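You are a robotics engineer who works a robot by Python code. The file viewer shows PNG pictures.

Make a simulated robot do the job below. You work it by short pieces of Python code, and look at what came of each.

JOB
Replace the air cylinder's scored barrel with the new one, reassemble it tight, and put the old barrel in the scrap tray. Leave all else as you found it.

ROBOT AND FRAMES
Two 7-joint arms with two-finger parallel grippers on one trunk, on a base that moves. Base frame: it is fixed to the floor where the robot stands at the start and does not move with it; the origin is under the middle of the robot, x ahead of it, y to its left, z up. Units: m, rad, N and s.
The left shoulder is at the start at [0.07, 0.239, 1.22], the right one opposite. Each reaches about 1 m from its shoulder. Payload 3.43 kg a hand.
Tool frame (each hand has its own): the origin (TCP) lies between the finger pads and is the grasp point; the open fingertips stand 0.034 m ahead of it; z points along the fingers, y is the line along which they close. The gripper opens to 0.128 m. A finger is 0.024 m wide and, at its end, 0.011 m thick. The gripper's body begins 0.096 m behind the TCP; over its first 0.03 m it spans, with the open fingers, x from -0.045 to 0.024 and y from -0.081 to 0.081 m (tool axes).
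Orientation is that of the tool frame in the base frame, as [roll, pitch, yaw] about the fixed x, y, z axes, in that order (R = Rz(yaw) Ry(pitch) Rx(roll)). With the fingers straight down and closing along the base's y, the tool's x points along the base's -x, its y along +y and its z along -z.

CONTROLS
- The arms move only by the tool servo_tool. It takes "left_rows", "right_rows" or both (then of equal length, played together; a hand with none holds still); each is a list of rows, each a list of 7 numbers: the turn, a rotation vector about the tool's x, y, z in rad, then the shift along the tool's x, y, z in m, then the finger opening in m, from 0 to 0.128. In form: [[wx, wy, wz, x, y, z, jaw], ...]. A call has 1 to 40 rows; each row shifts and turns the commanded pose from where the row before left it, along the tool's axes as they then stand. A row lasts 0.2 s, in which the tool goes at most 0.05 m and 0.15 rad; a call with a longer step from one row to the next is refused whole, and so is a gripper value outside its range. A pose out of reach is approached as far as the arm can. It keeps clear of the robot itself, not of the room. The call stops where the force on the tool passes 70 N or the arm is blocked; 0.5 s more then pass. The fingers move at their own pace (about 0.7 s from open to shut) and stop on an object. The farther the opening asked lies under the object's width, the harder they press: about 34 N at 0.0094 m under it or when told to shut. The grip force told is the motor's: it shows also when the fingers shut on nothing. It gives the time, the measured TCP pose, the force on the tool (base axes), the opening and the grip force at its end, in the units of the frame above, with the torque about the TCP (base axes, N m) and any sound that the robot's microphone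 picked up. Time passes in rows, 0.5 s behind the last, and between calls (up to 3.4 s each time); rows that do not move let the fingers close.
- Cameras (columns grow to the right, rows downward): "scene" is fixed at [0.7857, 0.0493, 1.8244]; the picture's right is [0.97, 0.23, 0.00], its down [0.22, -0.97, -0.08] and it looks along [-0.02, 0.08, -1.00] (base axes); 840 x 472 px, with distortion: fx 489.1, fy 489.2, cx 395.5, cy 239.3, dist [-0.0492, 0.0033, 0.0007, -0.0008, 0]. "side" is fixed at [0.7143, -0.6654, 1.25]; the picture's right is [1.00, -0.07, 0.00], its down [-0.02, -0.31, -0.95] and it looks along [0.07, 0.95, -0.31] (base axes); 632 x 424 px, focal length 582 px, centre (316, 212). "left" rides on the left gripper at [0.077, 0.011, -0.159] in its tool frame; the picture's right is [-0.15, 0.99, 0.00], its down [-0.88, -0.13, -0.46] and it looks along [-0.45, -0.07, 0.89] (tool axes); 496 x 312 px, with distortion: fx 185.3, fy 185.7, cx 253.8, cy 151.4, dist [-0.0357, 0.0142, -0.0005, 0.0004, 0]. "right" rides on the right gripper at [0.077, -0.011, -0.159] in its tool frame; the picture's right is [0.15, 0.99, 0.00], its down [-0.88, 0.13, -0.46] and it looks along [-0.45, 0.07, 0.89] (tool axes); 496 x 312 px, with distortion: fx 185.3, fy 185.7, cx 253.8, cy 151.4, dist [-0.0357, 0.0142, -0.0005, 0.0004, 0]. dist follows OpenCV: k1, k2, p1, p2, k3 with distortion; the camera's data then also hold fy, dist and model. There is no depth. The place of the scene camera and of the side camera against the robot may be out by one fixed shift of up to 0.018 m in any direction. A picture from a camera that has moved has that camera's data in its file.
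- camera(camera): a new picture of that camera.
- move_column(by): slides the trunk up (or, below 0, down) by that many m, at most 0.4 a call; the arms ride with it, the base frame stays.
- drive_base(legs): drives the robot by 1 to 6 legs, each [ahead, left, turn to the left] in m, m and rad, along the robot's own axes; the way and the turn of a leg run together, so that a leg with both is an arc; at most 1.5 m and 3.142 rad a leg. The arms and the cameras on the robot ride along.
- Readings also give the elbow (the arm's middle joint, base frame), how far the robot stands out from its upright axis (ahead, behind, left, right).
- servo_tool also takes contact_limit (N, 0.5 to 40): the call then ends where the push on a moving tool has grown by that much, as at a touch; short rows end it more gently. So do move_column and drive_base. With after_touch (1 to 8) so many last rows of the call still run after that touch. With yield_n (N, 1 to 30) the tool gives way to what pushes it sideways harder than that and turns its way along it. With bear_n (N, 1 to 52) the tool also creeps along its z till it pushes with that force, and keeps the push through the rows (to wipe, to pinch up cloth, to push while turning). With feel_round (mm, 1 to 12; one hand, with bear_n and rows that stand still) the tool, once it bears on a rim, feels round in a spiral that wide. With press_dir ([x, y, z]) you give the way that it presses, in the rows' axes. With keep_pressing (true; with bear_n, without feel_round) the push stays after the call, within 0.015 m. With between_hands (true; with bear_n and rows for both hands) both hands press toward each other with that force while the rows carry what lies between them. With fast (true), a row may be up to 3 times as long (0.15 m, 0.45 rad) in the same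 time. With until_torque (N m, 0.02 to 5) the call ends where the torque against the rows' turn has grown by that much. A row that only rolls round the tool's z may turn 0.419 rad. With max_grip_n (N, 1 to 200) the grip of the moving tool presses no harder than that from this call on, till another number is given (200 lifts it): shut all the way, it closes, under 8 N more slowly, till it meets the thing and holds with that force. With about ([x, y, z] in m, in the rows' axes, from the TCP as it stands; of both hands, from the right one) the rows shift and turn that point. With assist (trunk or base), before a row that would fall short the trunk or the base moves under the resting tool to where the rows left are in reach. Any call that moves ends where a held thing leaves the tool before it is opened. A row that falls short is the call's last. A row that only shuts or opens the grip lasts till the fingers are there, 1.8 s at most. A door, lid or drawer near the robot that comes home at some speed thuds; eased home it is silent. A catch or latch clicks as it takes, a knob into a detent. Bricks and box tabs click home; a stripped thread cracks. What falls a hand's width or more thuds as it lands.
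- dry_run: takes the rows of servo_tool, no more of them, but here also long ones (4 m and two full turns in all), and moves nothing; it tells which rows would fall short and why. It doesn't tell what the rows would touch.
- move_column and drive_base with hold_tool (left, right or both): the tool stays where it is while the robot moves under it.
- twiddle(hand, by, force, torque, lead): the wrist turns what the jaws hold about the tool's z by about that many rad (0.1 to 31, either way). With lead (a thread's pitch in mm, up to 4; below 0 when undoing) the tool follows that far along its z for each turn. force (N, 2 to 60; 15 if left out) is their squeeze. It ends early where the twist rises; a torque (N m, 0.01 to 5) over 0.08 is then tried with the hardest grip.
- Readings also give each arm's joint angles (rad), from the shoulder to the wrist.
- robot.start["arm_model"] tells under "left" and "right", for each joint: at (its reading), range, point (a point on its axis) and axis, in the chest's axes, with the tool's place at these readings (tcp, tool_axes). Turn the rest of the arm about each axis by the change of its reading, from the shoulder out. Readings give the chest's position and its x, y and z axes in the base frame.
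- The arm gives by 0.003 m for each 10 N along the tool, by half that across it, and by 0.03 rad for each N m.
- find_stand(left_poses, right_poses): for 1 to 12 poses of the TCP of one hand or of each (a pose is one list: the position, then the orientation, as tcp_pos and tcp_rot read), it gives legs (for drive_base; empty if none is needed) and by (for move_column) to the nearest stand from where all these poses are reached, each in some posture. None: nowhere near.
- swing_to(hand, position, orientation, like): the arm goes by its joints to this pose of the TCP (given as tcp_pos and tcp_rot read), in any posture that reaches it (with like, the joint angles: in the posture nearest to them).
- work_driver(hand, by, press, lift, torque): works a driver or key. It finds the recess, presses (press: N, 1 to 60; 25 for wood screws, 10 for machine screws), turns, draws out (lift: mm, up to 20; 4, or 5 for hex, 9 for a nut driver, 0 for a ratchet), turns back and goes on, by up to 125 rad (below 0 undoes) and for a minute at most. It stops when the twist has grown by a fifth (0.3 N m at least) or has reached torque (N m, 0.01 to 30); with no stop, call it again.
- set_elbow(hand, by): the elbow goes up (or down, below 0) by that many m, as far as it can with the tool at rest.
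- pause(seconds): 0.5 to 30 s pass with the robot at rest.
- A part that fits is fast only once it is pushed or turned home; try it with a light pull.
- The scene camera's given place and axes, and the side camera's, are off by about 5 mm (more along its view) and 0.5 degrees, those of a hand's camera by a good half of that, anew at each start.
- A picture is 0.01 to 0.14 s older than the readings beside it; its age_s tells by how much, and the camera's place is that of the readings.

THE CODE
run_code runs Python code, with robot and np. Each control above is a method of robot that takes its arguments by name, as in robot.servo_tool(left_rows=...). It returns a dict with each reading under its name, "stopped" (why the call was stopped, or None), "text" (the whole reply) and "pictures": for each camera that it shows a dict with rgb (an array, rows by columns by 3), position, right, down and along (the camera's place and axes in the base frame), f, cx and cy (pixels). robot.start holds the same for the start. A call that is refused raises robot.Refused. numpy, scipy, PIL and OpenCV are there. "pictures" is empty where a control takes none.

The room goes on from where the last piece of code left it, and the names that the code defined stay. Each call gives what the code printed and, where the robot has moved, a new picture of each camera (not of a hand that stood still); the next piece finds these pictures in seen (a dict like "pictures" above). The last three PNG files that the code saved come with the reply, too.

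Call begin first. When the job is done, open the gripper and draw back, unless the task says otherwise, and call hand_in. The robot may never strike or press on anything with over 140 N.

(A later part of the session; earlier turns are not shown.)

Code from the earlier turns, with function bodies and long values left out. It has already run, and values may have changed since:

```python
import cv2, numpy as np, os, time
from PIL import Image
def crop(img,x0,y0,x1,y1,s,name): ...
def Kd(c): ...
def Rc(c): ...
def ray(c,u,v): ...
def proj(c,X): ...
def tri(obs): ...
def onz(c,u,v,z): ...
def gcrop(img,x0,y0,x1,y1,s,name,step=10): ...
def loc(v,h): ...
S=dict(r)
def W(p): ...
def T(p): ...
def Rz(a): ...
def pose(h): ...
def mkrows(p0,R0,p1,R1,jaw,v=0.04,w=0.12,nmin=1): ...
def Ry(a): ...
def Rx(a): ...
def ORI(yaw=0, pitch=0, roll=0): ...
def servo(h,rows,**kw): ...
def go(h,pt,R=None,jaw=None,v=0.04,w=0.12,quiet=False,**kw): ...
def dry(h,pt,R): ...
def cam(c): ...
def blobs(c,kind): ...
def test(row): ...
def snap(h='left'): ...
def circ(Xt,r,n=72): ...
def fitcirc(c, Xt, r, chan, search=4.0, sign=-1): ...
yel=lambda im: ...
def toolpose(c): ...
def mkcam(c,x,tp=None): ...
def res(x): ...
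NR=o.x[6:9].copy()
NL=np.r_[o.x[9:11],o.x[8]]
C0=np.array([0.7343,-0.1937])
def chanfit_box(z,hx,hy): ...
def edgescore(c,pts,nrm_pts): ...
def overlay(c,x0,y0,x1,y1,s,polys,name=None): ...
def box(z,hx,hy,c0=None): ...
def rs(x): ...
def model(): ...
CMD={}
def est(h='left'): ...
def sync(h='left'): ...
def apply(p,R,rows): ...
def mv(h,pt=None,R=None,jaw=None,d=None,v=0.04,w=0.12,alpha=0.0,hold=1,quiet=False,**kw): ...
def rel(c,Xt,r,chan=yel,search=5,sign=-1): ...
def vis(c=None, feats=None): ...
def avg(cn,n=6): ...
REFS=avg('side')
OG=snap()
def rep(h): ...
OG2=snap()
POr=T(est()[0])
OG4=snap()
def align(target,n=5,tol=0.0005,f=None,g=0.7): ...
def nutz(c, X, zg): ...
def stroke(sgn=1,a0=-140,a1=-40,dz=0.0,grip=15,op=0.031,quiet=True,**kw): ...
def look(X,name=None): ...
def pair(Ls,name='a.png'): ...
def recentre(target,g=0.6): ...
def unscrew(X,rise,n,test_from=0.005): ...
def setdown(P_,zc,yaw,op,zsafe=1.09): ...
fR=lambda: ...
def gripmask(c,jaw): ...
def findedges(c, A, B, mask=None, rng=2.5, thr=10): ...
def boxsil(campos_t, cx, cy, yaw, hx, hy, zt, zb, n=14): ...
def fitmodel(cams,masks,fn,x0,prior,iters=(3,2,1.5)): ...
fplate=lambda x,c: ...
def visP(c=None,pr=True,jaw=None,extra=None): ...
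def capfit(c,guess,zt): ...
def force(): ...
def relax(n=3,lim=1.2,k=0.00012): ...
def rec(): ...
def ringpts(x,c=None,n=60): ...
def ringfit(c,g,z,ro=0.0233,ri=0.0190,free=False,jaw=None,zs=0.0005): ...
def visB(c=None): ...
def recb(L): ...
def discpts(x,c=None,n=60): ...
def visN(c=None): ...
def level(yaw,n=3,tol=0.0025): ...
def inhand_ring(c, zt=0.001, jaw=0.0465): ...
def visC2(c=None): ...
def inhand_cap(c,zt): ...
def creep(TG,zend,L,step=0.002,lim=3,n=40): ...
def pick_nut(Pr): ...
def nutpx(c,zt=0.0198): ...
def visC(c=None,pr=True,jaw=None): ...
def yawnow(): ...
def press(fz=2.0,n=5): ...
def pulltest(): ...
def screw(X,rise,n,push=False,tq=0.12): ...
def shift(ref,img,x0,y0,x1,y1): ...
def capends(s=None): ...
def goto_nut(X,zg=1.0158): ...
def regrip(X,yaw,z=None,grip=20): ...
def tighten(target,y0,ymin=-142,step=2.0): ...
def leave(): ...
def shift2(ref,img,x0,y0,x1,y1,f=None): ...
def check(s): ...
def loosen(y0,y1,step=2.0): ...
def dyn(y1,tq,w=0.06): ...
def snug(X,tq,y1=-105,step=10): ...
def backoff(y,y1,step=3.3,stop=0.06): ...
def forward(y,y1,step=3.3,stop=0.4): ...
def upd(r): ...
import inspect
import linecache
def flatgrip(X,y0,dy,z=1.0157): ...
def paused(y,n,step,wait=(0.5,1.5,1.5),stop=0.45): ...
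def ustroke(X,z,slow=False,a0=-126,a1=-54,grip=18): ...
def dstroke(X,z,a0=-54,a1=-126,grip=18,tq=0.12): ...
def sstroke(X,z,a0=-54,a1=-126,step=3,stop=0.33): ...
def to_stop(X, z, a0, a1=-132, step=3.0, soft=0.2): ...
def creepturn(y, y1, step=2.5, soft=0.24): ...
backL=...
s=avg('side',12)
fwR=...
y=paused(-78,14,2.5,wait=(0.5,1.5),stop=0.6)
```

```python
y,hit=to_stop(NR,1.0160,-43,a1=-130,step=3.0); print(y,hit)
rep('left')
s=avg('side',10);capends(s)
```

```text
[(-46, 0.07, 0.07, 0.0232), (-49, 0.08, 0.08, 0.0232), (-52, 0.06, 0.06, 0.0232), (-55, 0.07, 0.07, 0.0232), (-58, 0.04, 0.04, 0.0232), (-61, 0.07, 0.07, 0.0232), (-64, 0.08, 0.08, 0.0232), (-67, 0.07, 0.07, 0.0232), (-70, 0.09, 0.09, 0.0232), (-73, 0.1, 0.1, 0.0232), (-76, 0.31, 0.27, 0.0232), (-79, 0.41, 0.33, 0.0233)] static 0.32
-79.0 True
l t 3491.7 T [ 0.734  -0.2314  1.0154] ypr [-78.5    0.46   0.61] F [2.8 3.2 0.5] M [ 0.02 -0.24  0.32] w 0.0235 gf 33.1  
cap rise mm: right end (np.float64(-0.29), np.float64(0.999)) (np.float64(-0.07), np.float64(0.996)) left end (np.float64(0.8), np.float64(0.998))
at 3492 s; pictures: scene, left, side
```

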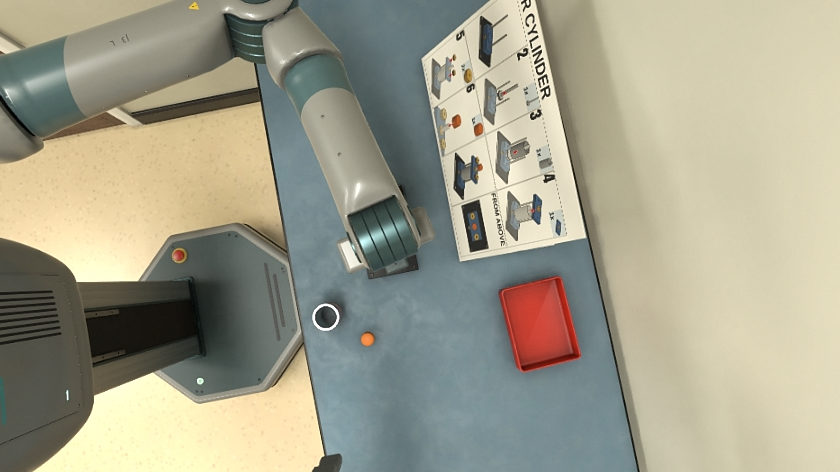

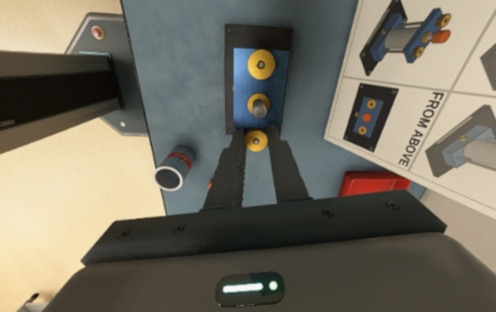

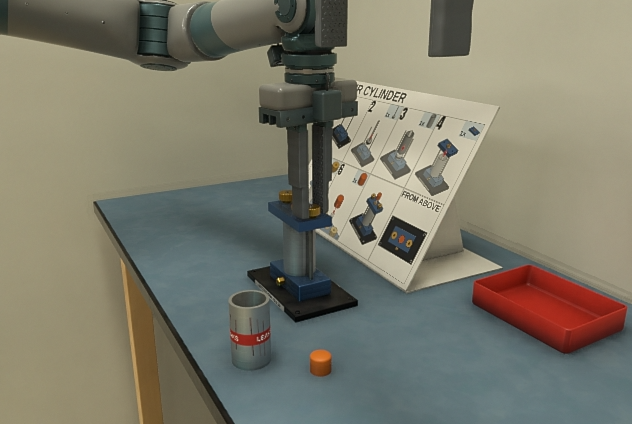

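```python
leave()
s=avg('side',12);check(s);capends(s)
goto_nut(NL,1.0162)
fwL=0
for k in range(4):
    regrip(NL,-54,z=1.0160,grip=200)
    y,hit=to_stop(NL,1.0160,-54,a1=-126); fwL+=-54-y; print('fwL',fwL,hit)
    if hit or S['_heard']: break
leave()
s=avg('side',12);check(s);capends(s)
```

```text
nut R right -0.23 up -0.28 mm (cc 0.996)
nut L right 0.11 up 0.56 mm (cc 0.995)
cap R right -0.01 up -0.24 mm (cc 0.999)
cap L right 0.16 up 0.65 mm (cc 0.995)
base right -0.04 up -0.14 mm (cc 0.999)
cap rise mm: right end (np.float64(-0.29), np.float64(0.998)) (np.float64(-0.14), np.float64(0.997)) left end (np.float64(0.73), np.float64(0.998))
vis tcp [ 0.7339 -0.1565  1.0368] read [ 0.734  -0.1577  1.0368] errs [[-0.15, 1.15]]
l t 3500.6 T [ 0.7326 -0.1568  1.0152] ypr [-90.02   0.17   0.15] F [ 0.  -0.7 -0.5] M [ 0.03 -0.03 -0.03] w 0.0346 gf 0.0  
vis tcp [ 0.7334 -0.1563  1.0158] read [ 0.7331 -0.1567  1.0158] errs [[0.35, 0.38]]
vis tcp [ 0.7342 -0.157   1.0163] read [ 0.735  -0.1571  1.0163] errs [[-0.72, 0.07]]
[(-57, 0.0, 0.0, 0.0236), (-60, 0.02, 0.02, 0.0236), (-63, 0.01, 0.01, 0.0236), (-66, -0.01, -0.01, 0.0236), (-69, 0.01, 0.01, 0.0236), (-72, 0.05, 0.05, 0.0236), (-75, 0.05, 0.05, 0.0236), (-78, 0.04, 0.04, 0.0236), (-81, 0.04, 0.04, 0.0236), (-84, 0.01, 0.01, 0.0236), (-87, 0.03, 0.03, 0.0236), (-90, 0.03, 0.03, 0.0236), (-93, 0.01, 0.01, 0.0236), (-96, 0.05, 0.05, 0.0236), (-99, 0.03, 0.03, 0.0236), (-102, 0.03, 0.03, 0.0236), (-105, 0.04, 0.04, 0.0236), (-108, 0.0, 0.0, 0.0236), (-111, 0.05, 0.05, 0.0236), (-114, 0.05, 0.05, 0.0236), (-117, 0.06, 0.06, 0.0236), (-120, 0.02, 0.02, 0.0236), (-123, 0.04, 0.04, 0.0236), (-126, 0.05, 0.05, 0.0236)]
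fwL 72.0 False
[(-57, 0.03, 0.03, 0.0234), (-60, 0.05, 0.05, 0.0234), (-63, 0.07, 0.07, 0.0234), (-66, 0.02, 0.02, 0.0234), (-69, 0.06, 0.06, 0.0234), (-72, -0.01, -0.01, 0.0234), (-75, 0.03, 0.03, 0.0234), (-78, 0.03, 0.03, 0.0234), (-81, 0.03, 0.03, 0.0234), (-84, 0.04, 0.04, 0.0234), (-87, 0.03, 0.03, 0.0234), (-90, 0.06, 0.06, 0.0234), (-93, 0.06, 0.06, 0.0234), (-96, 0.04, 0.04, 0.0234), (-99, 0.04, 0.04, 0.0234), (-102, 0.01, 0.01, 0.0234), (-105, 0.06, 0.06, 0.0234), (-108, 0.05, 0.05, 0.0234), (-111, 0.01, 0.01, 0.0234), (-114, 0.07, 0.07, 0.0234), (-117, 0.02, 0.02, 0.0234), (-120, 0.08, 0.08, 0.0234), (-123, 0.05, 0.05, 0.0234), (-126, 0.09, 0.09, 0.0234)]
fwL 144.0 False
[(-57, 0.03, 0.03, 0.0237), (-60, 0.06, 0.06, 0.0237), (-63, 0.06, 0.06, 0.0237), (-66, 0.07, 0.07, 0.0237), (-69, 0.07, 0.07, 0.0237), (-72, 0.03, 0.03, 0.0237), (-75, 0.07, 0.07, 0.0237), (-78, 0.04, 0.04, 0.0237), (-81, 0.04, 0.04, 0.0237), (-84, 0.05, 0.05, 0.0237), (-87, 0.06, 0.06, 0.0237), (-90, 0.01, 0.01, 0.0237), (-93, 0.03, 0.03, 0.0237), (-96, 0.07, 0.07, 0.0237), (-99, 0.06, 0.06, 0.0237), (-102, 0.03, 0.03, 0.0237), (-105, 0.04, 0.04, 0.0237), (-108, 0.04, 0.04, 0.0237), (-111, 0.04, 0.04, 0.0237), (-114, 0.05, 0.05, 0.0237), (-117, 0.13, 0.13, 0.0237), (-120, 0.04, 0.04, 0.0237), (-123, 0.04, 0.04, 0.0237), (-126, 0.07, 0.07, 0.0237)]
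fwL 216.0 False
[(-57, 0.06, 0.06, 0.0236), (-60, 0.08, 0.08, 0.0236), (-63, 0.06, 0.06, 0.0236), (-66, 0.1, 0.1, 0.0236), (-69, 0.11, 0.11, 0.0236), (-72, 0.07, 0.07, 0.0236), (-75, 0.07, 0.07, 0.0236), (-78, 0.07, 0.07, 0.0236), (-81, 0.12, 0.12, 0.0236), (-84, 0.09, 0.09, 0.0236), (-87, 0.11, 0.11, 0.0236), (-90, 0.1, 0.1, 0.0236), (-93, 0.05, 0.05, 0.0236), (-96, 0.11, 0.11, 0.0236), (-99, 0.08, 0.08, 0.0236), (-102, 0.13, 0.13, 0.0236), (-105, 0.16, 0.16, 0.0236), (-108, 0.16, 0.16, 0.0236), (-111, 0.14, 0.14, 0.0236), (-114, 0.18, 0.18, 0.0236), (-117, 0.13, 0.13, 0.0236), (-120, 0.13, 0.13, 0.0236), (-123, 0.2, 0.2, 0.0236), (-126, 0.2, 0.2, 0.0236)]
fwL 288.0 False
nut R right -0.24 up -0.06 mm (cc 0.996)
nut L right 0.01 up -0.20 mm (cc 0.998)
cap R right -0.04 up 0.02 mm (cc 0.997)
cap L right 0.24 up -0.07 mm (cc 0.990)
base right 0.01 up 0.04 mm (cc 0.999)
cap rise mm: right end (np.float64(-0.22), np.float64(0.999)) (np.float64(0.0), np.float64(0.999)) left end (np.float64(0.07), np.float64(0.997))
at 3595 s; pictures: scene, left, side
```

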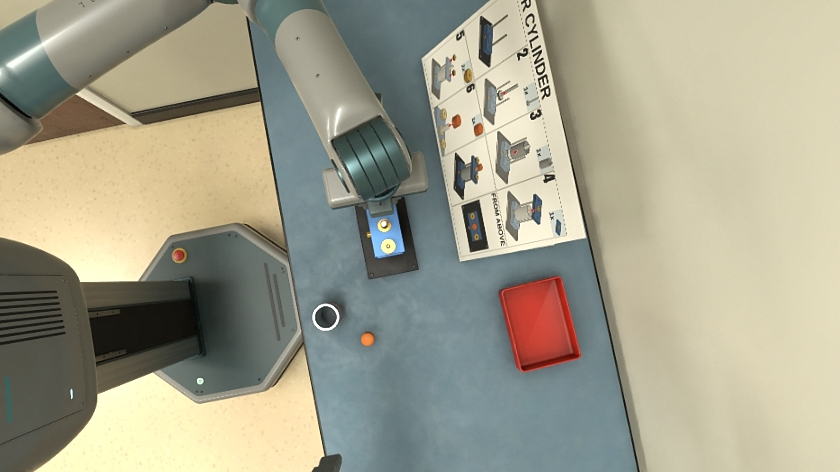

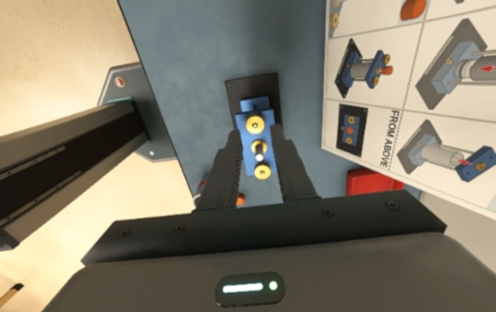

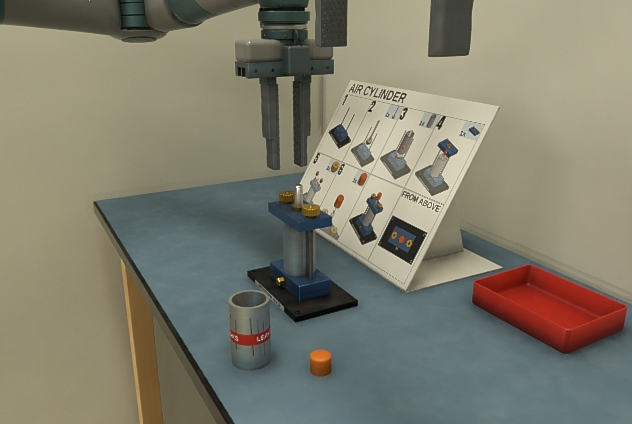

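```python
goto_nut(NR,1.0160)
regrip(NR,-72,z=1.0158,grip=200); print(S['left_grip_width'])
y=paused(-72,22,-2.5,wait=(0.5,1.5),stop=0.37)
```

```text
vis tcp [ 0.7334 -0.2319  1.0356] read [ 0.7329 -0.2312  1.0356] errs [[0.55, -0.65]]
vis tcp [ 0.7338 -0.2302  1.0364] read [ 0.7344 -0.2308  1.0364] errs [[-0.56, 0.62]]
l t 3600.2 T [ 0.7331 -0.2306  1.0158] ypr [-90.02   0.    -0.09] F [ 0.3  0.3 -0.5] M [ 0.    0.   -0.01] w 0.0337 gf 0.0  
vis tcp [ 0.7341 -0.2298  1.017 ] read [ 0.734  -0.2297  1.017 ] errs [[0.06, -0.08]]
vis tcp [ 0.7341 -0.2303  1.017 ] read [ 0.734  -0.2299  1.017 ] errs [[0.12, -0.36]]
0.0232
-74.0 [0.27, 0.22, 0.23] 0.0232
-76.3 [0.34, 0.32, 0.27] 0.0232
-79.0 [0.41, 0.39, 0.37] 0.0234
at 3613 s; pictures: scene, left, side
```

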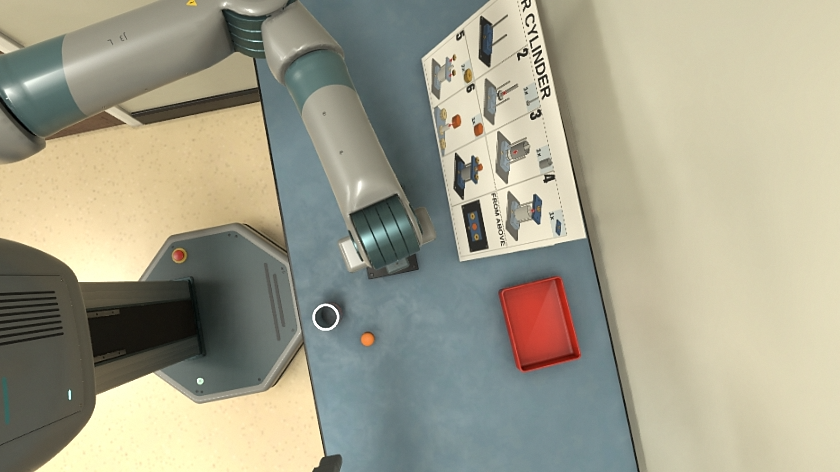

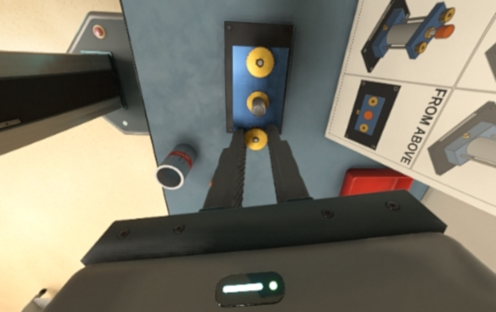

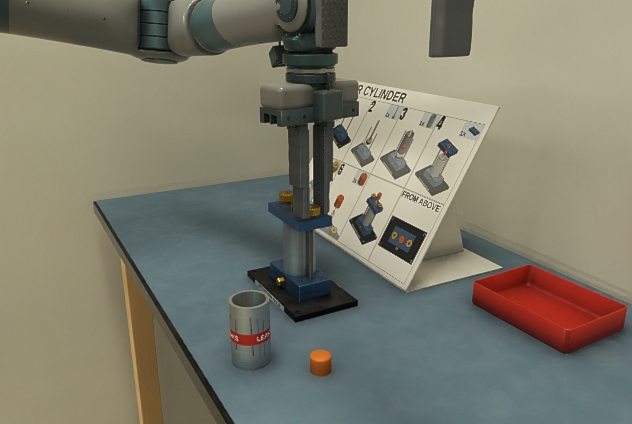

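```python
leave()
goto_nut(NL,1.0160)
y0=flatgrip(NL,-48,-9,z=1.0157)
y,hit=to_stop(NL,1.0157,y0,a1=y0-72,step=2.4); fwL+=y0-y; print('fwL',fwL,hit)
for k in range(3):
    if hit or S['_heard']: break
    regrip(NL,y0,z=1.0156,grip=200)
    y,hit=to_stop(NL,1.0156,y0,a1=y0-72,step=2.4); fwL+=y0-y; print('fwL',fwL,hit)
capends()
```

```text
vis tcp [ 0.7338 -0.1572  1.036 ] read [ 0.7338 -0.1575  1.036 ] errs [[-0.06, 0.28]]
l t 3621.1 T [ 0.7335 -0.1562  1.017 ] ypr [-90.08   0.     0.26] F [0.3 0.1 0.1] M [-0.03 -0.03  0.02] w 0.0338 gf 0.0  
vis tcp [ 0.734  -0.1556  1.0165] read [ 0.7331 -0.1562  1.0165] errs [[0.88, 0.54]]
vis tcp [ 0.7341 -0.1565  1.0175] read [ 0.7333 -0.1574  1.0175] errs [[0.71, 0.89]]
try -48 0.0238 -0.01
try -57 0.0234 0.04
try -66 0.0238 0.01
try -75 0.0237 -0.02
use -57 0.0233
[(-59, 0.18, 0.18, 0.0233), (-61, 0.18, 0.18, 0.0233), (-64, 0.15, 0.15, 0.0233), (-66, 0.12, 0.12, 0.0233), (-69, 0.17, 0.17, 0.0233), (-71, 0.17, 0.17, 0.0233), (-73, 0.19, 0.19, 0.0233), (-76, 0.15, 0.15, 0.0233), (-78, 0.19, 0.19, 0.0233), (-81, 0.14, 0.14, 0.0233), (-83, 0.19, 0.19, 0.0233), (-85, 0.17, 0.17, 0.0233), (-88, 0.17, 0.17, 0.0233), (-90, 0.25, 0.09, 0.0233), (-93, 0.21, 0.03, 0.0233), (-95, 0.22, 0.08, 0.0233), (-97, 0.18, 0.18, 0.0233), (-100, 0.2, 0.2, 0.0233), (-102, 0.26, 0.07, 0.0233), (-105, 0.19, 0.19, 0.0233), (-107, 0.17, 0.17, 0.0233), (-109, 0.22, 0.11, 0.0233), (-112, 0.26, 0.09, 0.0233), (-114, 0.24, 0.1, 0.0233), (-117, 0.27, 0.08, 0.0233), (-119, 0.27, 0.09, 0.0233), (-121, 0.24, 0.07, 0.0233), (-124, 0.2, 0.2, 0.0233), (-126, 0.24, 0.13, 0.0233)]
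fwL 357.60000000000014 False
[(-59, 0.07, 0.07, 0.0231), (-61, 0.09, 0.09, 0.0236), (-64, 0.19, 0.19, 0.0235), (-66, 0.24, 0.05, 0.0235), (-69, 0.23, 0.06, 0.0235), (-71, 0.22, 0.09, 0.0235), (-73, 0.26, 0.1, 0.0235), (-76, 0.26, 0.11, 0.0235), (-78, 0.23, 0.11, 0.0235), (-81, 0.22, 0.09, 0.0235), (-83, 0.27, 0.09, 0.0235), (-85, 0.28, 0.05, 0.0235), (-88, 0.3, 0.11, 0.0235), (-90, 0.27, 0.06, 0.0235), (-93, 0.26, 0.08, 0.0235), (-95, 0.33, 0.09, 0.0236), (-97, 0.29, 0.1, 0.0236), (-100, 0.33, 0.11, 0.0236), (-102, 0.29, 0.09, 0.0236), (-105, 0.3, 0.11, 0.0236), (-107, 0.32, 0.09, 0.0236), (-109, 0.3, 0.11, 0.0236), (-112, 0.28, 0.1, 0.0236), (-114, 0.37, 0.14, 0.0236), (-117, 0.32, 0.17, 0.0236), (-119, 0.33, 0.11, 0.0236), (-121, 0.33, 0.11, 0.0236), (-124, 0.3, 0.12, 0.0236), (-126, 0.31, 0.08, 0.0236)]
fwL 427.2000000000003 False
[(-59, 0.14, 0.14, 0.0235), (-61, 0.16, 0.16, 0.0234), (-64, 0.28, 0.08, 0.0234), (-66, 0.33, 0.1, 0.0235), (-69, 0.32, 0.1, 0.0235), (-71, 0.34, 0.08, 0.0235), (-73, 0.32, 0.11, 0.0235), (-76, 0.33, 0.14, 0.0235), (-78, 0.35, 0.11, 0.0235), (-81, 0.37, 0.13, 0.0235), (-83, 0.39, 0.31, 0.0235)] static 0.3
fwL 453.6000000000003 True
cap rise mm: right end (np.float64(-0.07), np.float64(1.0)) (np.float64(-0.14), np.float64(0.997)) left end (np.float64(-0.07), np.float64(0.992))
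at 3757 s; pictures: scene, left, side
```

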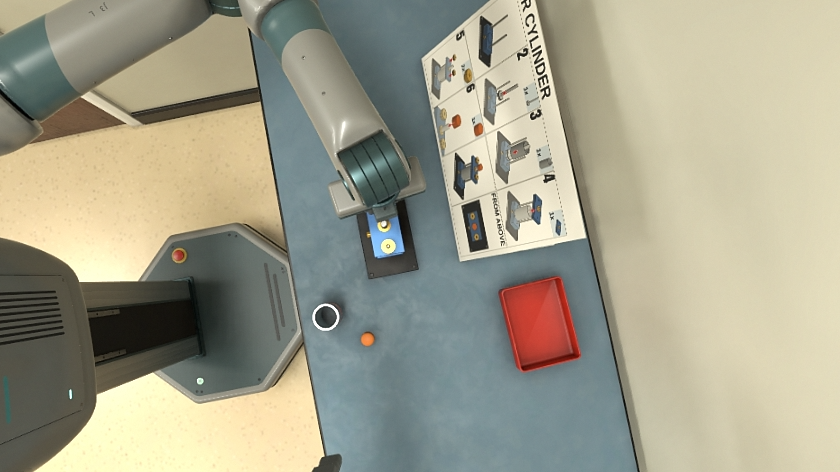

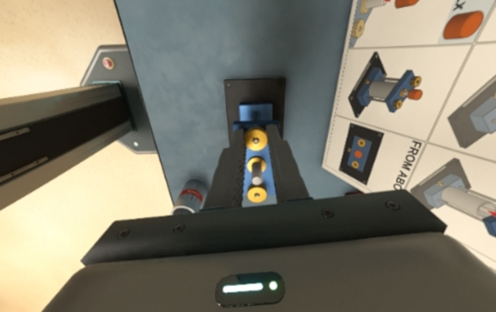

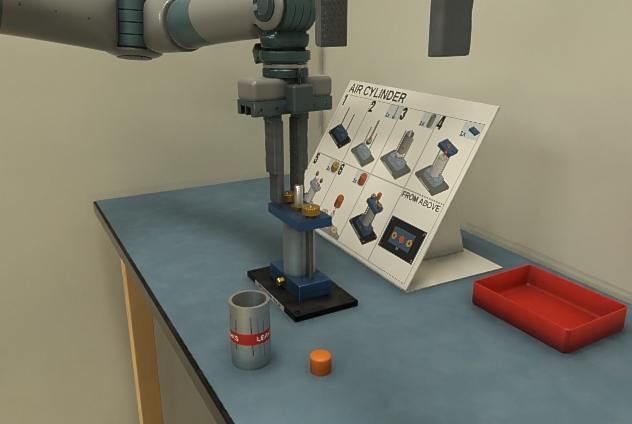

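```python
y=paused(y,2,-1.5,wait=(0.5,1.5,2.0),stop=0.45)
leave()
mv('left',[C0[0],C0[1],1.10],ORI(-90),alpha=0.5,quiet=True,v=0.02)
s=avg('side',20);check(s);capends(s)
Image.fromarray(np.hstack([cv2.resize(np.clip(k['rgb'],0,255).astype(np.uint8)[175:305,255:345],None,fx=7,fy=7,interpolation=cv2.INTER_CUBIC) for k in (REFS,s)])).save('a.png')
```

```text
-84.1 [0.38, 0.38, 0.31, 0.32] 0.0236
-85.5 [0.33, 0.31, 0.31, 0.3] 0.0237
nut R right -0.23 up -0.02 mm (cc 0.997)
nut L right 0.16 up -0.41 mm (cc 0.999)
cap R right -0.19 up -0.02 mm (cc 0.999)
cap L right 0.47 up -0.33 mm (cc 0.995)
base right 0.03 up 0.00 mm (cc 0.999)
cap rise mm: right end (np.float64(-0.14), np.float64(0.999)) (np.float64(-0.14), np.float64(0.997)) left end (np.float64(-0.07), np.float64(0.995))
at 3771 s; pictures: scene, left, side, a.png
```

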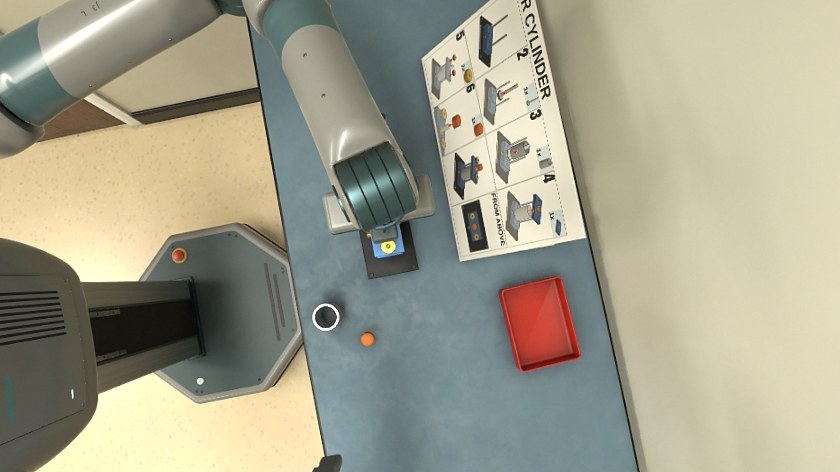

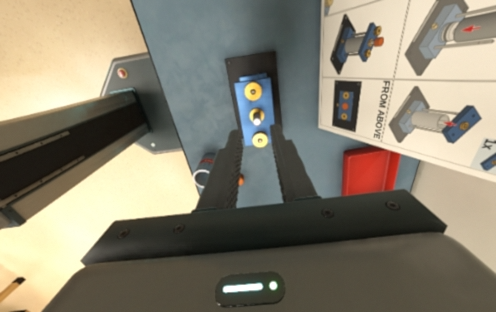

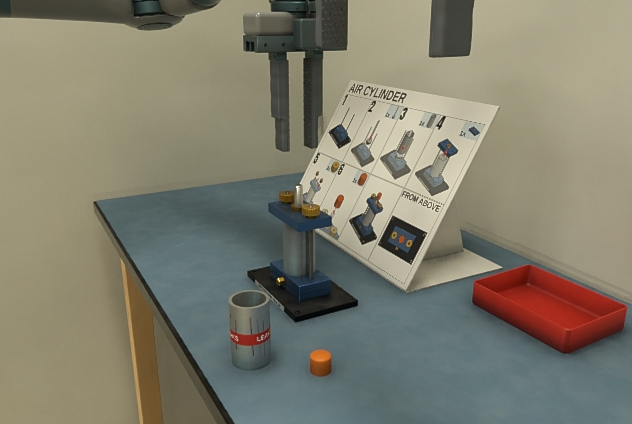

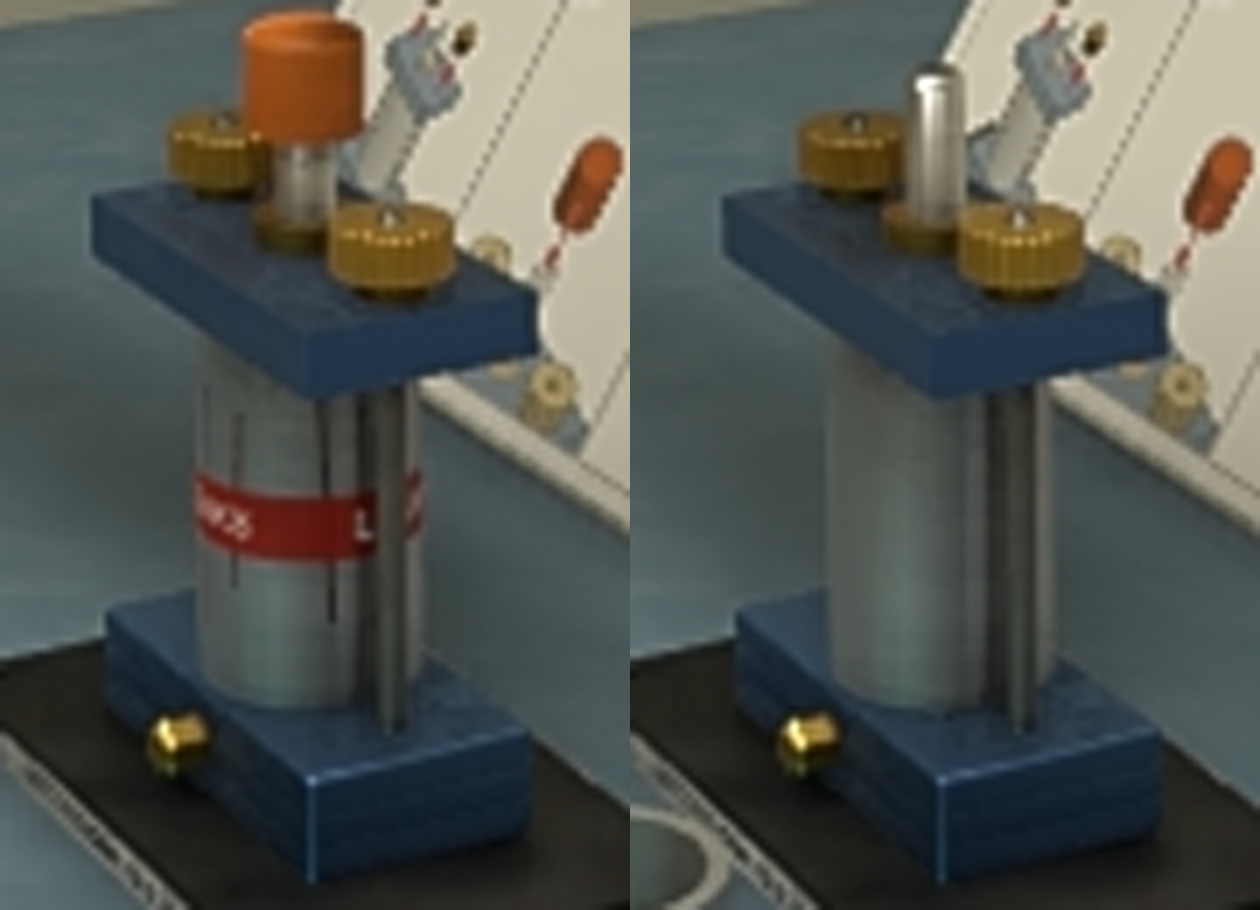

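```python
for i in range(3): upd(robot.pause(seconds=30))
goto_nut(NR,1.0160)
regrip(NR,-72,z=1.0158,grip=200); print(S['left_grip_width'])
y=paused(-72,8,-2.0,wait=(0.5,2.0),stop=0.35)
leave()
goto_nut(NL,1.0160)
regrip(NL,-77,z=1.0156,grip=200); print(S['left_grip_width'])
y=paused(-77,8,-2.0,wait=(0.5,2.0),stop=0.35)
```

```text
vis tcp [ 0.7363 -0.2309  1.0359] read [ 0.7356 -0.2304  1.0359] errs [[0.69, -0.5]]
vis tcp [ 0.7346 -0.2317  1.0363] read [ 0.7341 -0.2322  1.0363] errs [[0.49, 0.49]]
vis tcp [ 0.7352 -0.2309  1.0351] read [ 0.7348 -0.2298  1.0351] errs [[0.44, -1.08]]
l t 3866.3 T [ 0.7341 -0.2309  1.0168] ypr [-89.9    0.06  -0.26] F [-0.6 -0.6  0.9] M [0.01 0.01 0.01] w 0.0339 gf 0.0  
vis tcp [ 0.7343 -0.2311  1.0154] read [ 0.7339 -0.2309  1.0154] errs [[0.37, -0.23]]
0.0233
-74.1 [0.24, 0.21, 0.14] 0.0233
-75.6 [0.3, 0.3, 0.3] 0.0233
-77.6 [0.36, 0.4, 0.32] 0.0234
vis tcp [ 0.7347 -0.1574  1.0353] read [ 0.7346 -0.1572  1.0353] errs [[0.05, -0.19]]
l t 3887.5 T [ 0.736  -0.1571  1.0163] ypr [-90.13   0.11   0.15] F [-0.7  0.3 -0.9] M [-0.01 -0.01 -0.01] w 0.0344 gf 0.1  
vis tcp [ 0.7353 -0.1589  1.016 ] read [ 0.7364 -0.1574  1.016 ] errs [[-1.09, -1.52]]
vis tcp [ 0.7349 -0.1567  1.0158] read [ 0.735  -0.1562  1.0158] errs [[-0.13, -0.46]]
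0.0233
-78.8 [0.31, 0.37, 0.3] 0.0233
-80.7 [0.33, 0.35, 0.22] 0.0234
-82.6 [0.4, 0.36, 0.27] 0.0236
at 3902 s; pictures: scene, left, side
```

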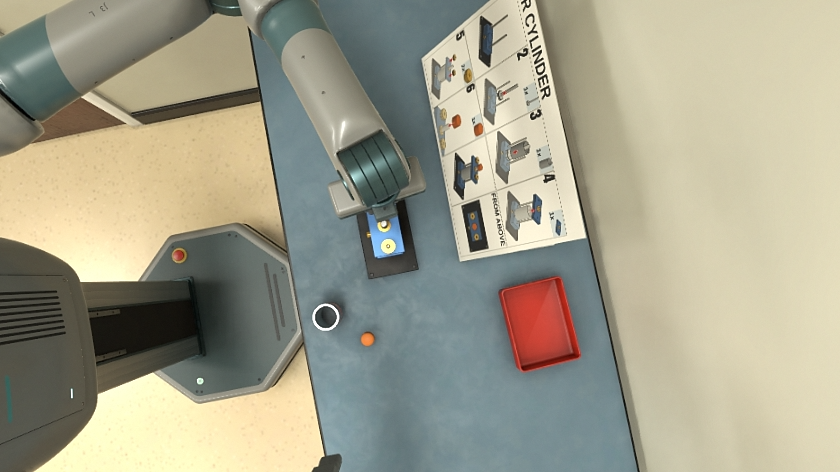

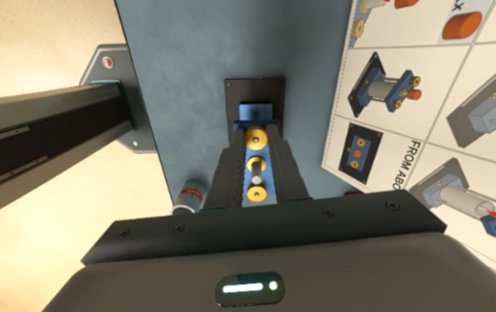

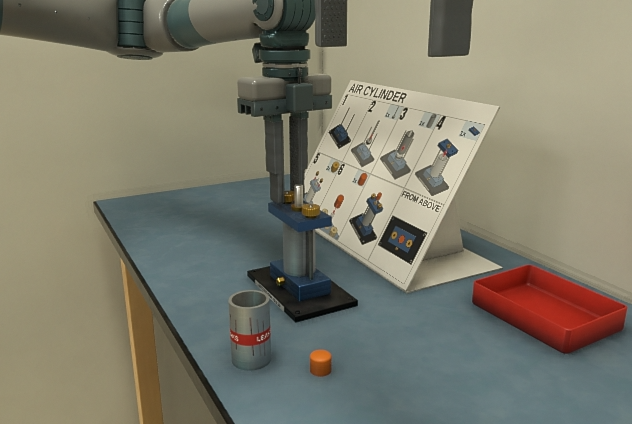

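```python
leave()
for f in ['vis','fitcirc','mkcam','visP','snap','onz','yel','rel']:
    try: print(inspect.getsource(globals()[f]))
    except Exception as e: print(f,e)
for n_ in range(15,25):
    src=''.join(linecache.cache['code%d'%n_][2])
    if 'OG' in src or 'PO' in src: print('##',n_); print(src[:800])
```

```text
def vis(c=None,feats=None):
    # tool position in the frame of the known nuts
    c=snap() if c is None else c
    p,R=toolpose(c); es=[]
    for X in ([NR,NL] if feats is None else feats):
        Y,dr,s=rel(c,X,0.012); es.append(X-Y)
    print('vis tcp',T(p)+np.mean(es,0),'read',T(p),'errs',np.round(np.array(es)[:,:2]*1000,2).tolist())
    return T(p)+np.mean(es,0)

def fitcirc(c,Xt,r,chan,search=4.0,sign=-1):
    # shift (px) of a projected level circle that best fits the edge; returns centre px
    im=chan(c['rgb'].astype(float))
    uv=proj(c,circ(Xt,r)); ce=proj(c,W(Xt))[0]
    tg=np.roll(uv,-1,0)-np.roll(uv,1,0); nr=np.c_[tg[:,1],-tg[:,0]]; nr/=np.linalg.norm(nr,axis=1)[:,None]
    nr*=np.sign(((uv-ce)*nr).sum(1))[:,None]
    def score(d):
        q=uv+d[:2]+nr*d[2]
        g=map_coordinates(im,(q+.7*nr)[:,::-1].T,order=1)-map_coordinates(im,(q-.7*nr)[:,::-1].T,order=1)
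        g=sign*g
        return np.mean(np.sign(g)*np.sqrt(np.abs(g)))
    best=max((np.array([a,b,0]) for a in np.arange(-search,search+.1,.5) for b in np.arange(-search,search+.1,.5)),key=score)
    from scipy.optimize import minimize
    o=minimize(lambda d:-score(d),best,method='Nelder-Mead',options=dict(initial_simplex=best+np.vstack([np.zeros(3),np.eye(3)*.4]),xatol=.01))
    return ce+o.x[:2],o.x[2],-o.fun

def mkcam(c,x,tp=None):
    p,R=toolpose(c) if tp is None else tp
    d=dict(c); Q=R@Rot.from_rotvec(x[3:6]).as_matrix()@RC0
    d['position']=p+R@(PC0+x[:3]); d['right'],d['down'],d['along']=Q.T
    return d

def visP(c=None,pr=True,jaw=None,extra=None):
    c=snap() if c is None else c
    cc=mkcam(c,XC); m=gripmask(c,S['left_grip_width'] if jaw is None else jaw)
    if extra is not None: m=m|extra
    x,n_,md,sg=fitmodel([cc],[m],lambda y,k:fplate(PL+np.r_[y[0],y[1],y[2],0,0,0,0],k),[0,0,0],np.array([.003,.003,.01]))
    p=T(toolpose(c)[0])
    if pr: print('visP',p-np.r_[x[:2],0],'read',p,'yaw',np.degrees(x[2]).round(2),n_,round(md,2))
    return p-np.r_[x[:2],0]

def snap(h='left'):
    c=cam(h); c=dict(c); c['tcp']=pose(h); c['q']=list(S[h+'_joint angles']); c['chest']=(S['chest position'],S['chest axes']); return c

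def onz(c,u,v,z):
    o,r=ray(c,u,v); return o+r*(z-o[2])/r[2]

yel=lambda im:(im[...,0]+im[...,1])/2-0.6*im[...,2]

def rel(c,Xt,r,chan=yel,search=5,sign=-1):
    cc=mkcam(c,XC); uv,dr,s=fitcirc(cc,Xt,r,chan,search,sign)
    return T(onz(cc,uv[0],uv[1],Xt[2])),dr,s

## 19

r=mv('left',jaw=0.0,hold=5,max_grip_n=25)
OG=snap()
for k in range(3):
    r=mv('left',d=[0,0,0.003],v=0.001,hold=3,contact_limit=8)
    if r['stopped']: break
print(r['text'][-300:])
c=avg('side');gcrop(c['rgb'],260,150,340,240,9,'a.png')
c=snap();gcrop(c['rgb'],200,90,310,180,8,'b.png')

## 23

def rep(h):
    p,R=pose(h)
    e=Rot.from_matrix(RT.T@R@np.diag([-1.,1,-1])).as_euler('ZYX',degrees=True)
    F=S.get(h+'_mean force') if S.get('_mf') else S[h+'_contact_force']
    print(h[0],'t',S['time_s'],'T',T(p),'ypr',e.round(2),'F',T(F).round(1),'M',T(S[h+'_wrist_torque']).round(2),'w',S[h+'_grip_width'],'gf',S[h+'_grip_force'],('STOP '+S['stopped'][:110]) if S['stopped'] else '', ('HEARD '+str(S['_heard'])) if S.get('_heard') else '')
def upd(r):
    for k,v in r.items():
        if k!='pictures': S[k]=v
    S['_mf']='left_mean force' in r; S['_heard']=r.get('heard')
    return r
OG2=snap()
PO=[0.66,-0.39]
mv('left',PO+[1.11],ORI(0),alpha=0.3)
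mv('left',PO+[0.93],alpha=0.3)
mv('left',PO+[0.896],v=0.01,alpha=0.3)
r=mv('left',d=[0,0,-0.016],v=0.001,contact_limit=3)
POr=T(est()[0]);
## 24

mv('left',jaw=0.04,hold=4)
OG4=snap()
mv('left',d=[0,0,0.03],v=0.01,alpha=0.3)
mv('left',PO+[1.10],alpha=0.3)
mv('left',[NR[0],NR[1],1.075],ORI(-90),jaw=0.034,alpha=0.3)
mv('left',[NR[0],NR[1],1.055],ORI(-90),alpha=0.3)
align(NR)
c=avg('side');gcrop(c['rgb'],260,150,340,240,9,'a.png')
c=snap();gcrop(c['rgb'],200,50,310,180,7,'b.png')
at 3905 s; pictures: scene, left, side
```

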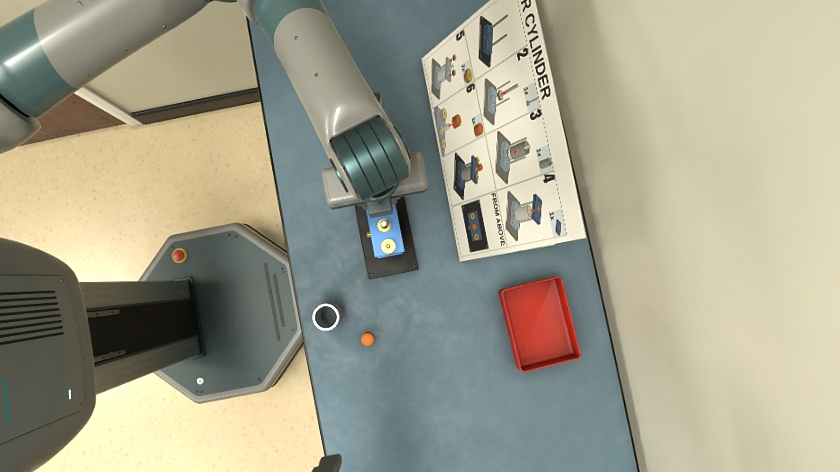

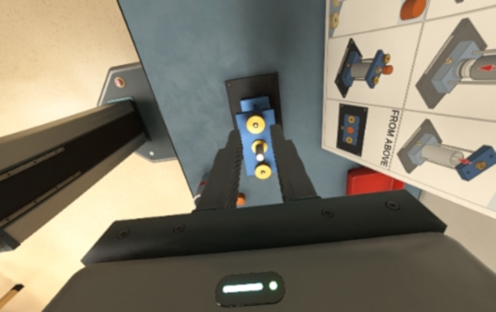

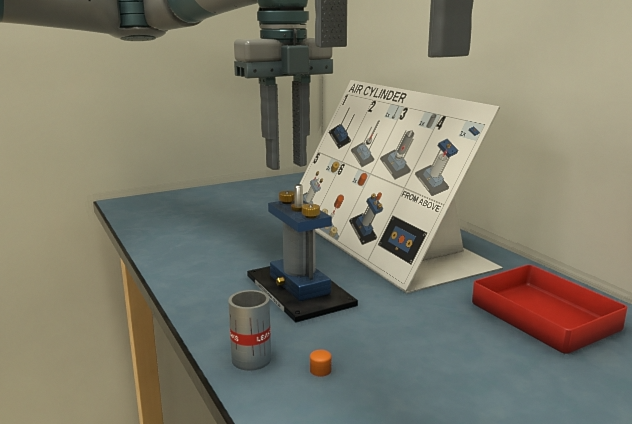

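```python
mv('left',[NL[0],NL[1],1.11],v=0.02,quiet=True)
mv('left',[POr[0],POr[1],1.11],ORI(0),jaw=0.04,alpha=0.4)
mv('left',[POr[0],POr[1],0.935],v=0.025,alpha=0.5)
level(0,2)
org=lambda im: im[...,0]-0.5*im[...,1]-0.5*im[...,2]
OT=np.r_[POr[:2],0.8524+0.021]
def orpx(c,Xt,r=0.0115):
    Y,dr,s=rel(c,Xt,r,chan=org); return Y,round(dr,2),round(s,1)
c=snap();print(orpx(c,OT),T(toolpose(c)[0]))
print('OG4',orpx(OG4,OT),T(toolpose(OG4)[0]))
Image.fromarray(np.hstack([cv2.resize(k['rgb'][90:180,215:295],None,fx=5,fy=5,interpolation=cv2.INTER_CUBIC) for k in (OG,OG4,c)])).save('b.png')
```

```text
l t 3910.0 T [ 0.6619 -0.3901  1.1118] ypr [-0.11  0.    0.21] F [ 0.1 -0.5 -0.1] M [-0.01  0.05 -0.01] w 0.0396 gf 0.0  
l t 3912.0 T [ 0.6617 -0.3909  0.934 ] ypr [-0.11  0.    0.26] F [ 0.1 -0.8 -0.3] M [0.   0.01 0.  ] w 0.0396 gf 0.0  
level [ 0.21 -0.02 -0.08]
level [-0.3  -0.15  0.37]
(array([ 0.6606, -0.3897,  0.8734]), np.float64(0.88), np.float64(6.6)) [ 0.6621 -0.3893  0.9351]
OG4 (array([ 0.6608, -0.3895,  0.8734]), np.float64(0.84), np.float64(4.8)) [ 0.6612 -0.3893  0.8882]
at 3913 s; pictures: scene, left, side, b.png
```

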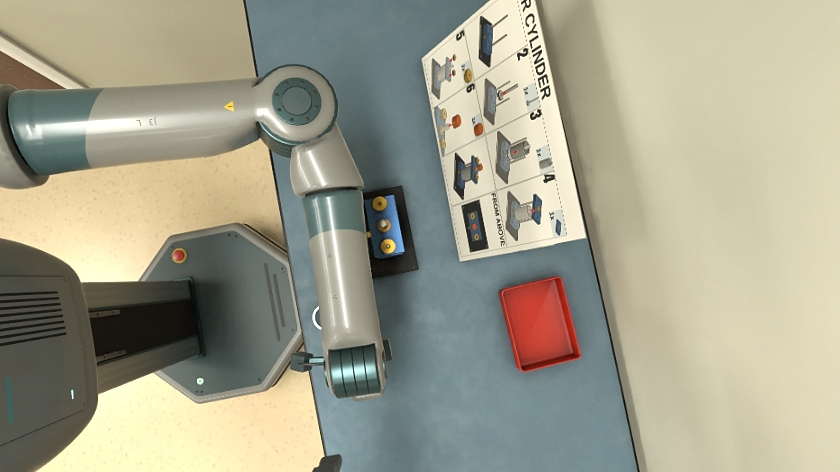

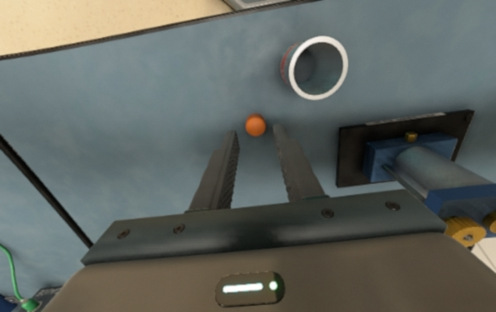

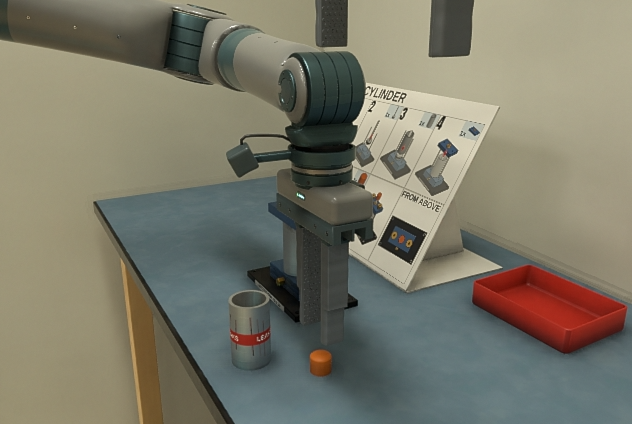

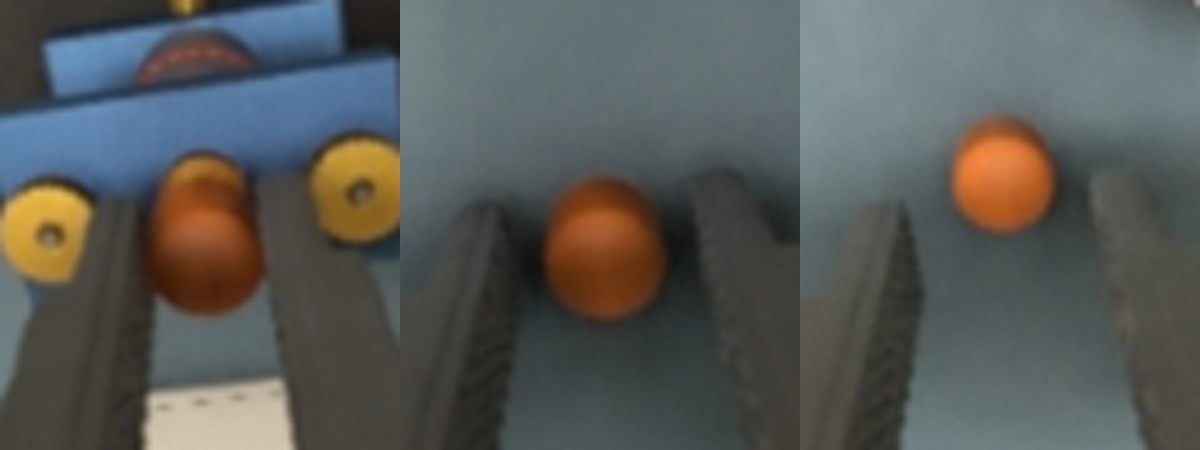

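```python
OT=np.array([0.6608,-0.3895,0.8734])
def visO(c=None,X=OT):
    c=snap() if c is None else c
    Y,dr,s=orpx(c,X); p=T(toolpose(c)[0])+(X-Y); print('visO',p,dr,s); return p
pOG=T(toolpose(OG)[0]); print('OG tcp',pOG); visO(OG,np.r_[C0,1.027]); vis(OG); visP(OG,jaw=0.024)
mv('left',[OT[0],OT[1],0.91],v=0.008,alpha=0.5,quiet=True)
align(OT,f=visO,n=3,tol=0.0006)
z=T(est()[0])[2]
mv('left',d=[0,0,0.8875-z],v=0.003,contact_limit=3)
align(OT,f=visO,n=5,tol=0.0004)
zgO=T(est()[0])[2]
mv('left',jaw=0.0,hold=5,max_grip_n=30)
mv('left',d=[0,0,0.02],v=0.004)
OH=snap()
Image.fromarray(np.hstack([cv2.resize(k['rgb'][100:170,225:285],None,fx=7,fy=7,interpolation=cv2.INTER_CUBIC) for k in (OG,OG2,OH)])).save('b.png')
print(zgO)
```

```text
OG tcp [ 0.7336 -0.1931  1.0394]
visO [ 0.7357 -0.1938  1.0394] 0.58 4.3
vis tcp [ 0.7346 -0.1933  1.0394] read [ 0.7336 -0.1931  1.0394] errs [[1.32, 0.33], [0.67, -0.65]]
visP [ 0.7338 -0.1926  1.0394] read [ 0.7336 -0.1931  1.0394] yaw -0.33 59 0.12
visO [ 0.6624 -0.3891  0.91  ] 0.87 5.3
visO [ 0.6618 -0.3893  0.9102] 0.88 5.3
visO [ 0.6605 -0.389   0.9113] 0.91 5.2
visO [ 0.6602 -0.3898  0.9105] 0.84 5.2
l t 3919.0 T [ 0.6593 -0.391   0.8873] ypr [-0.11  0.34 -0.15] F [-1.   0.2  0.6] M [0.01 0.01 0.03] w 0.0396 gf 0.1  
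visO [ 0.6596 -0.3896  0.8862] 0.71 4.8
visO [ 0.6607 -0.3895  0.886 ] 0.77 5.0
l t 3921.4 T [ 0.6612 -0.3909  0.8862] ypr [-0.22 -0.11  0.15] F [0.1 0.1 0.1] M [-0.02 -0.   -0.01] w 0.0241 gf 29.7  
l t 3922.8 T [ 0.6618 -0.3903  0.9074] ypr [-0.22 -0.11  0.15] F [ 0.1  0.5 -1. ] M [0.05 0.01 0.02] w 0.0241 gf 29.1  
0.8860396125552744
at 3923 s; pictures: scene, left, side, b.png
```

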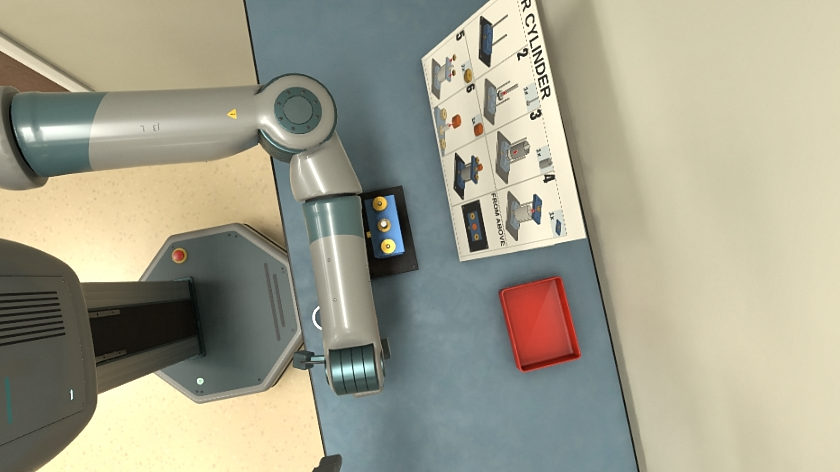

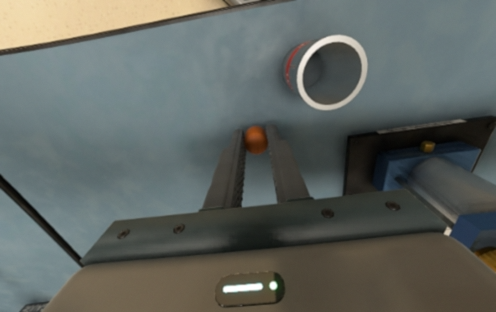

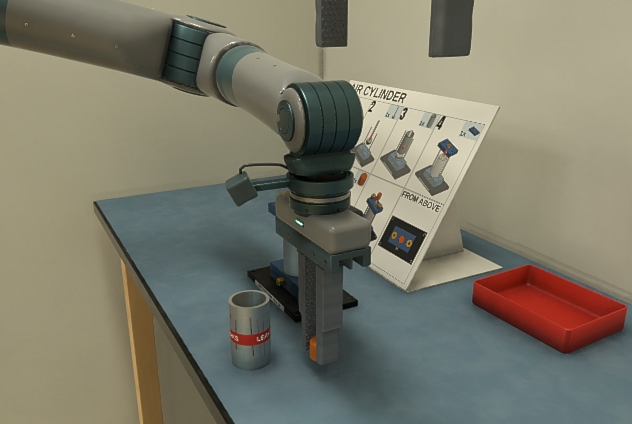

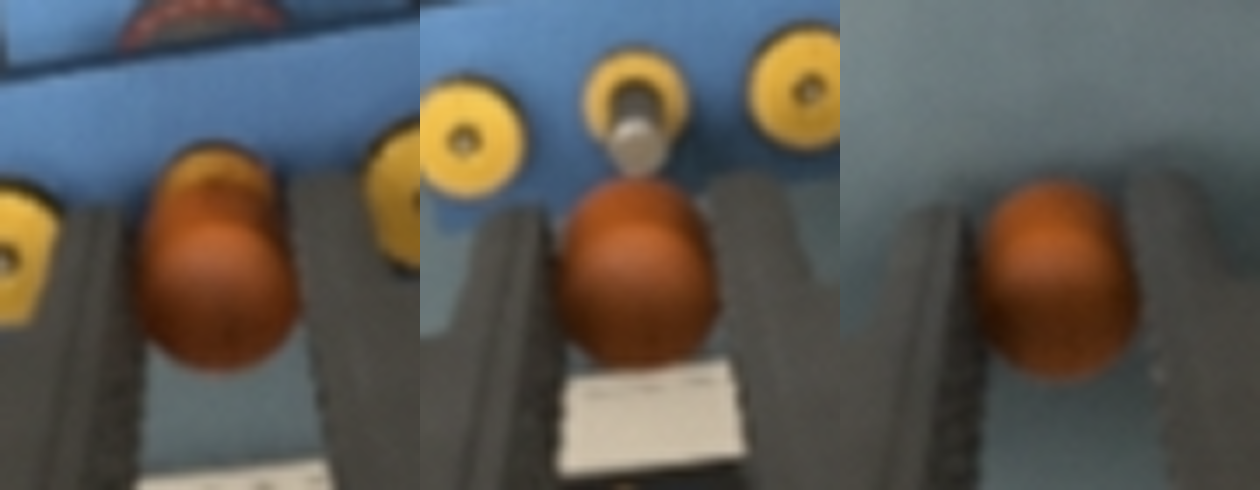

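```python
def inhand(c,dz):
    p=T(toolpose(c)[0]); X=p-np.r_[0,0,dz]; Y,dr,s=orpx(c,X); return (Y-p)[:2]*1000,dr
print(inhand(OG,0.0124),inhand(OG2,0.0144),inhand(OH,0.0126))
p=T(CMD['left'][0])
mv('left',[p[0],p[1],1.10],v=0.025,quiet=True)
mv('left',[C0[0],C0[1],1.10],ORI(0),v=0.025,alpha=0.5)
mv('left',[C0[0],C0[1],1.062],v=0.008,alpha=0.5,contact_limit=3)
level(0,2)
c=snap();vis(c);visP(c)
s=avg('side',6);gcrop(np.clip(s['rgb'],0,255).astype(np.uint8),260,140,340,230,9,'a.png')
gcrop(c['rgb'],205,85,305,175,8,'b.png')
```

```text
(array([-1.3752,  0.1325]), np.float64(0.55)) (array([-10.2319,   0.6961]), np.float64(-2.29)) (array([-0.5794,  0.0881]), np.float64(0.76))
l t 3927.6 T [ 0.733  -0.1958  1.1007] ypr [-0.22 -0.11  0.15] F [ 0.4 -0.4 -0.1] M [-0.01 -0.03  0.02] w 0.0241 gf 29.1  
l t 3929.5 T [ 0.7344 -0.1933  1.0635] ypr [-0.22 -0.23  0.03] F [ 0.3 -0.1  0. ] M [-0.02 -0.   -0.03] w 0.0241 gf 29.3  
level [ 0.17  0.22 -0.12]
level [-0.26 -0.02 -0.12]
vis tcp [ 0.7353 -0.1935  1.0617] read [ 0.7339 -0.1931  1.0617] errs [[1.54, -0.31], [1.17, -0.42]]
visP [ 0.735  -0.1929  1.0617] read [ 0.7339 -0.1931  1.0617] yaw -0.19 65 0.13
at 3931 s; pictures: scene, left, side, a.png, b.png
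```

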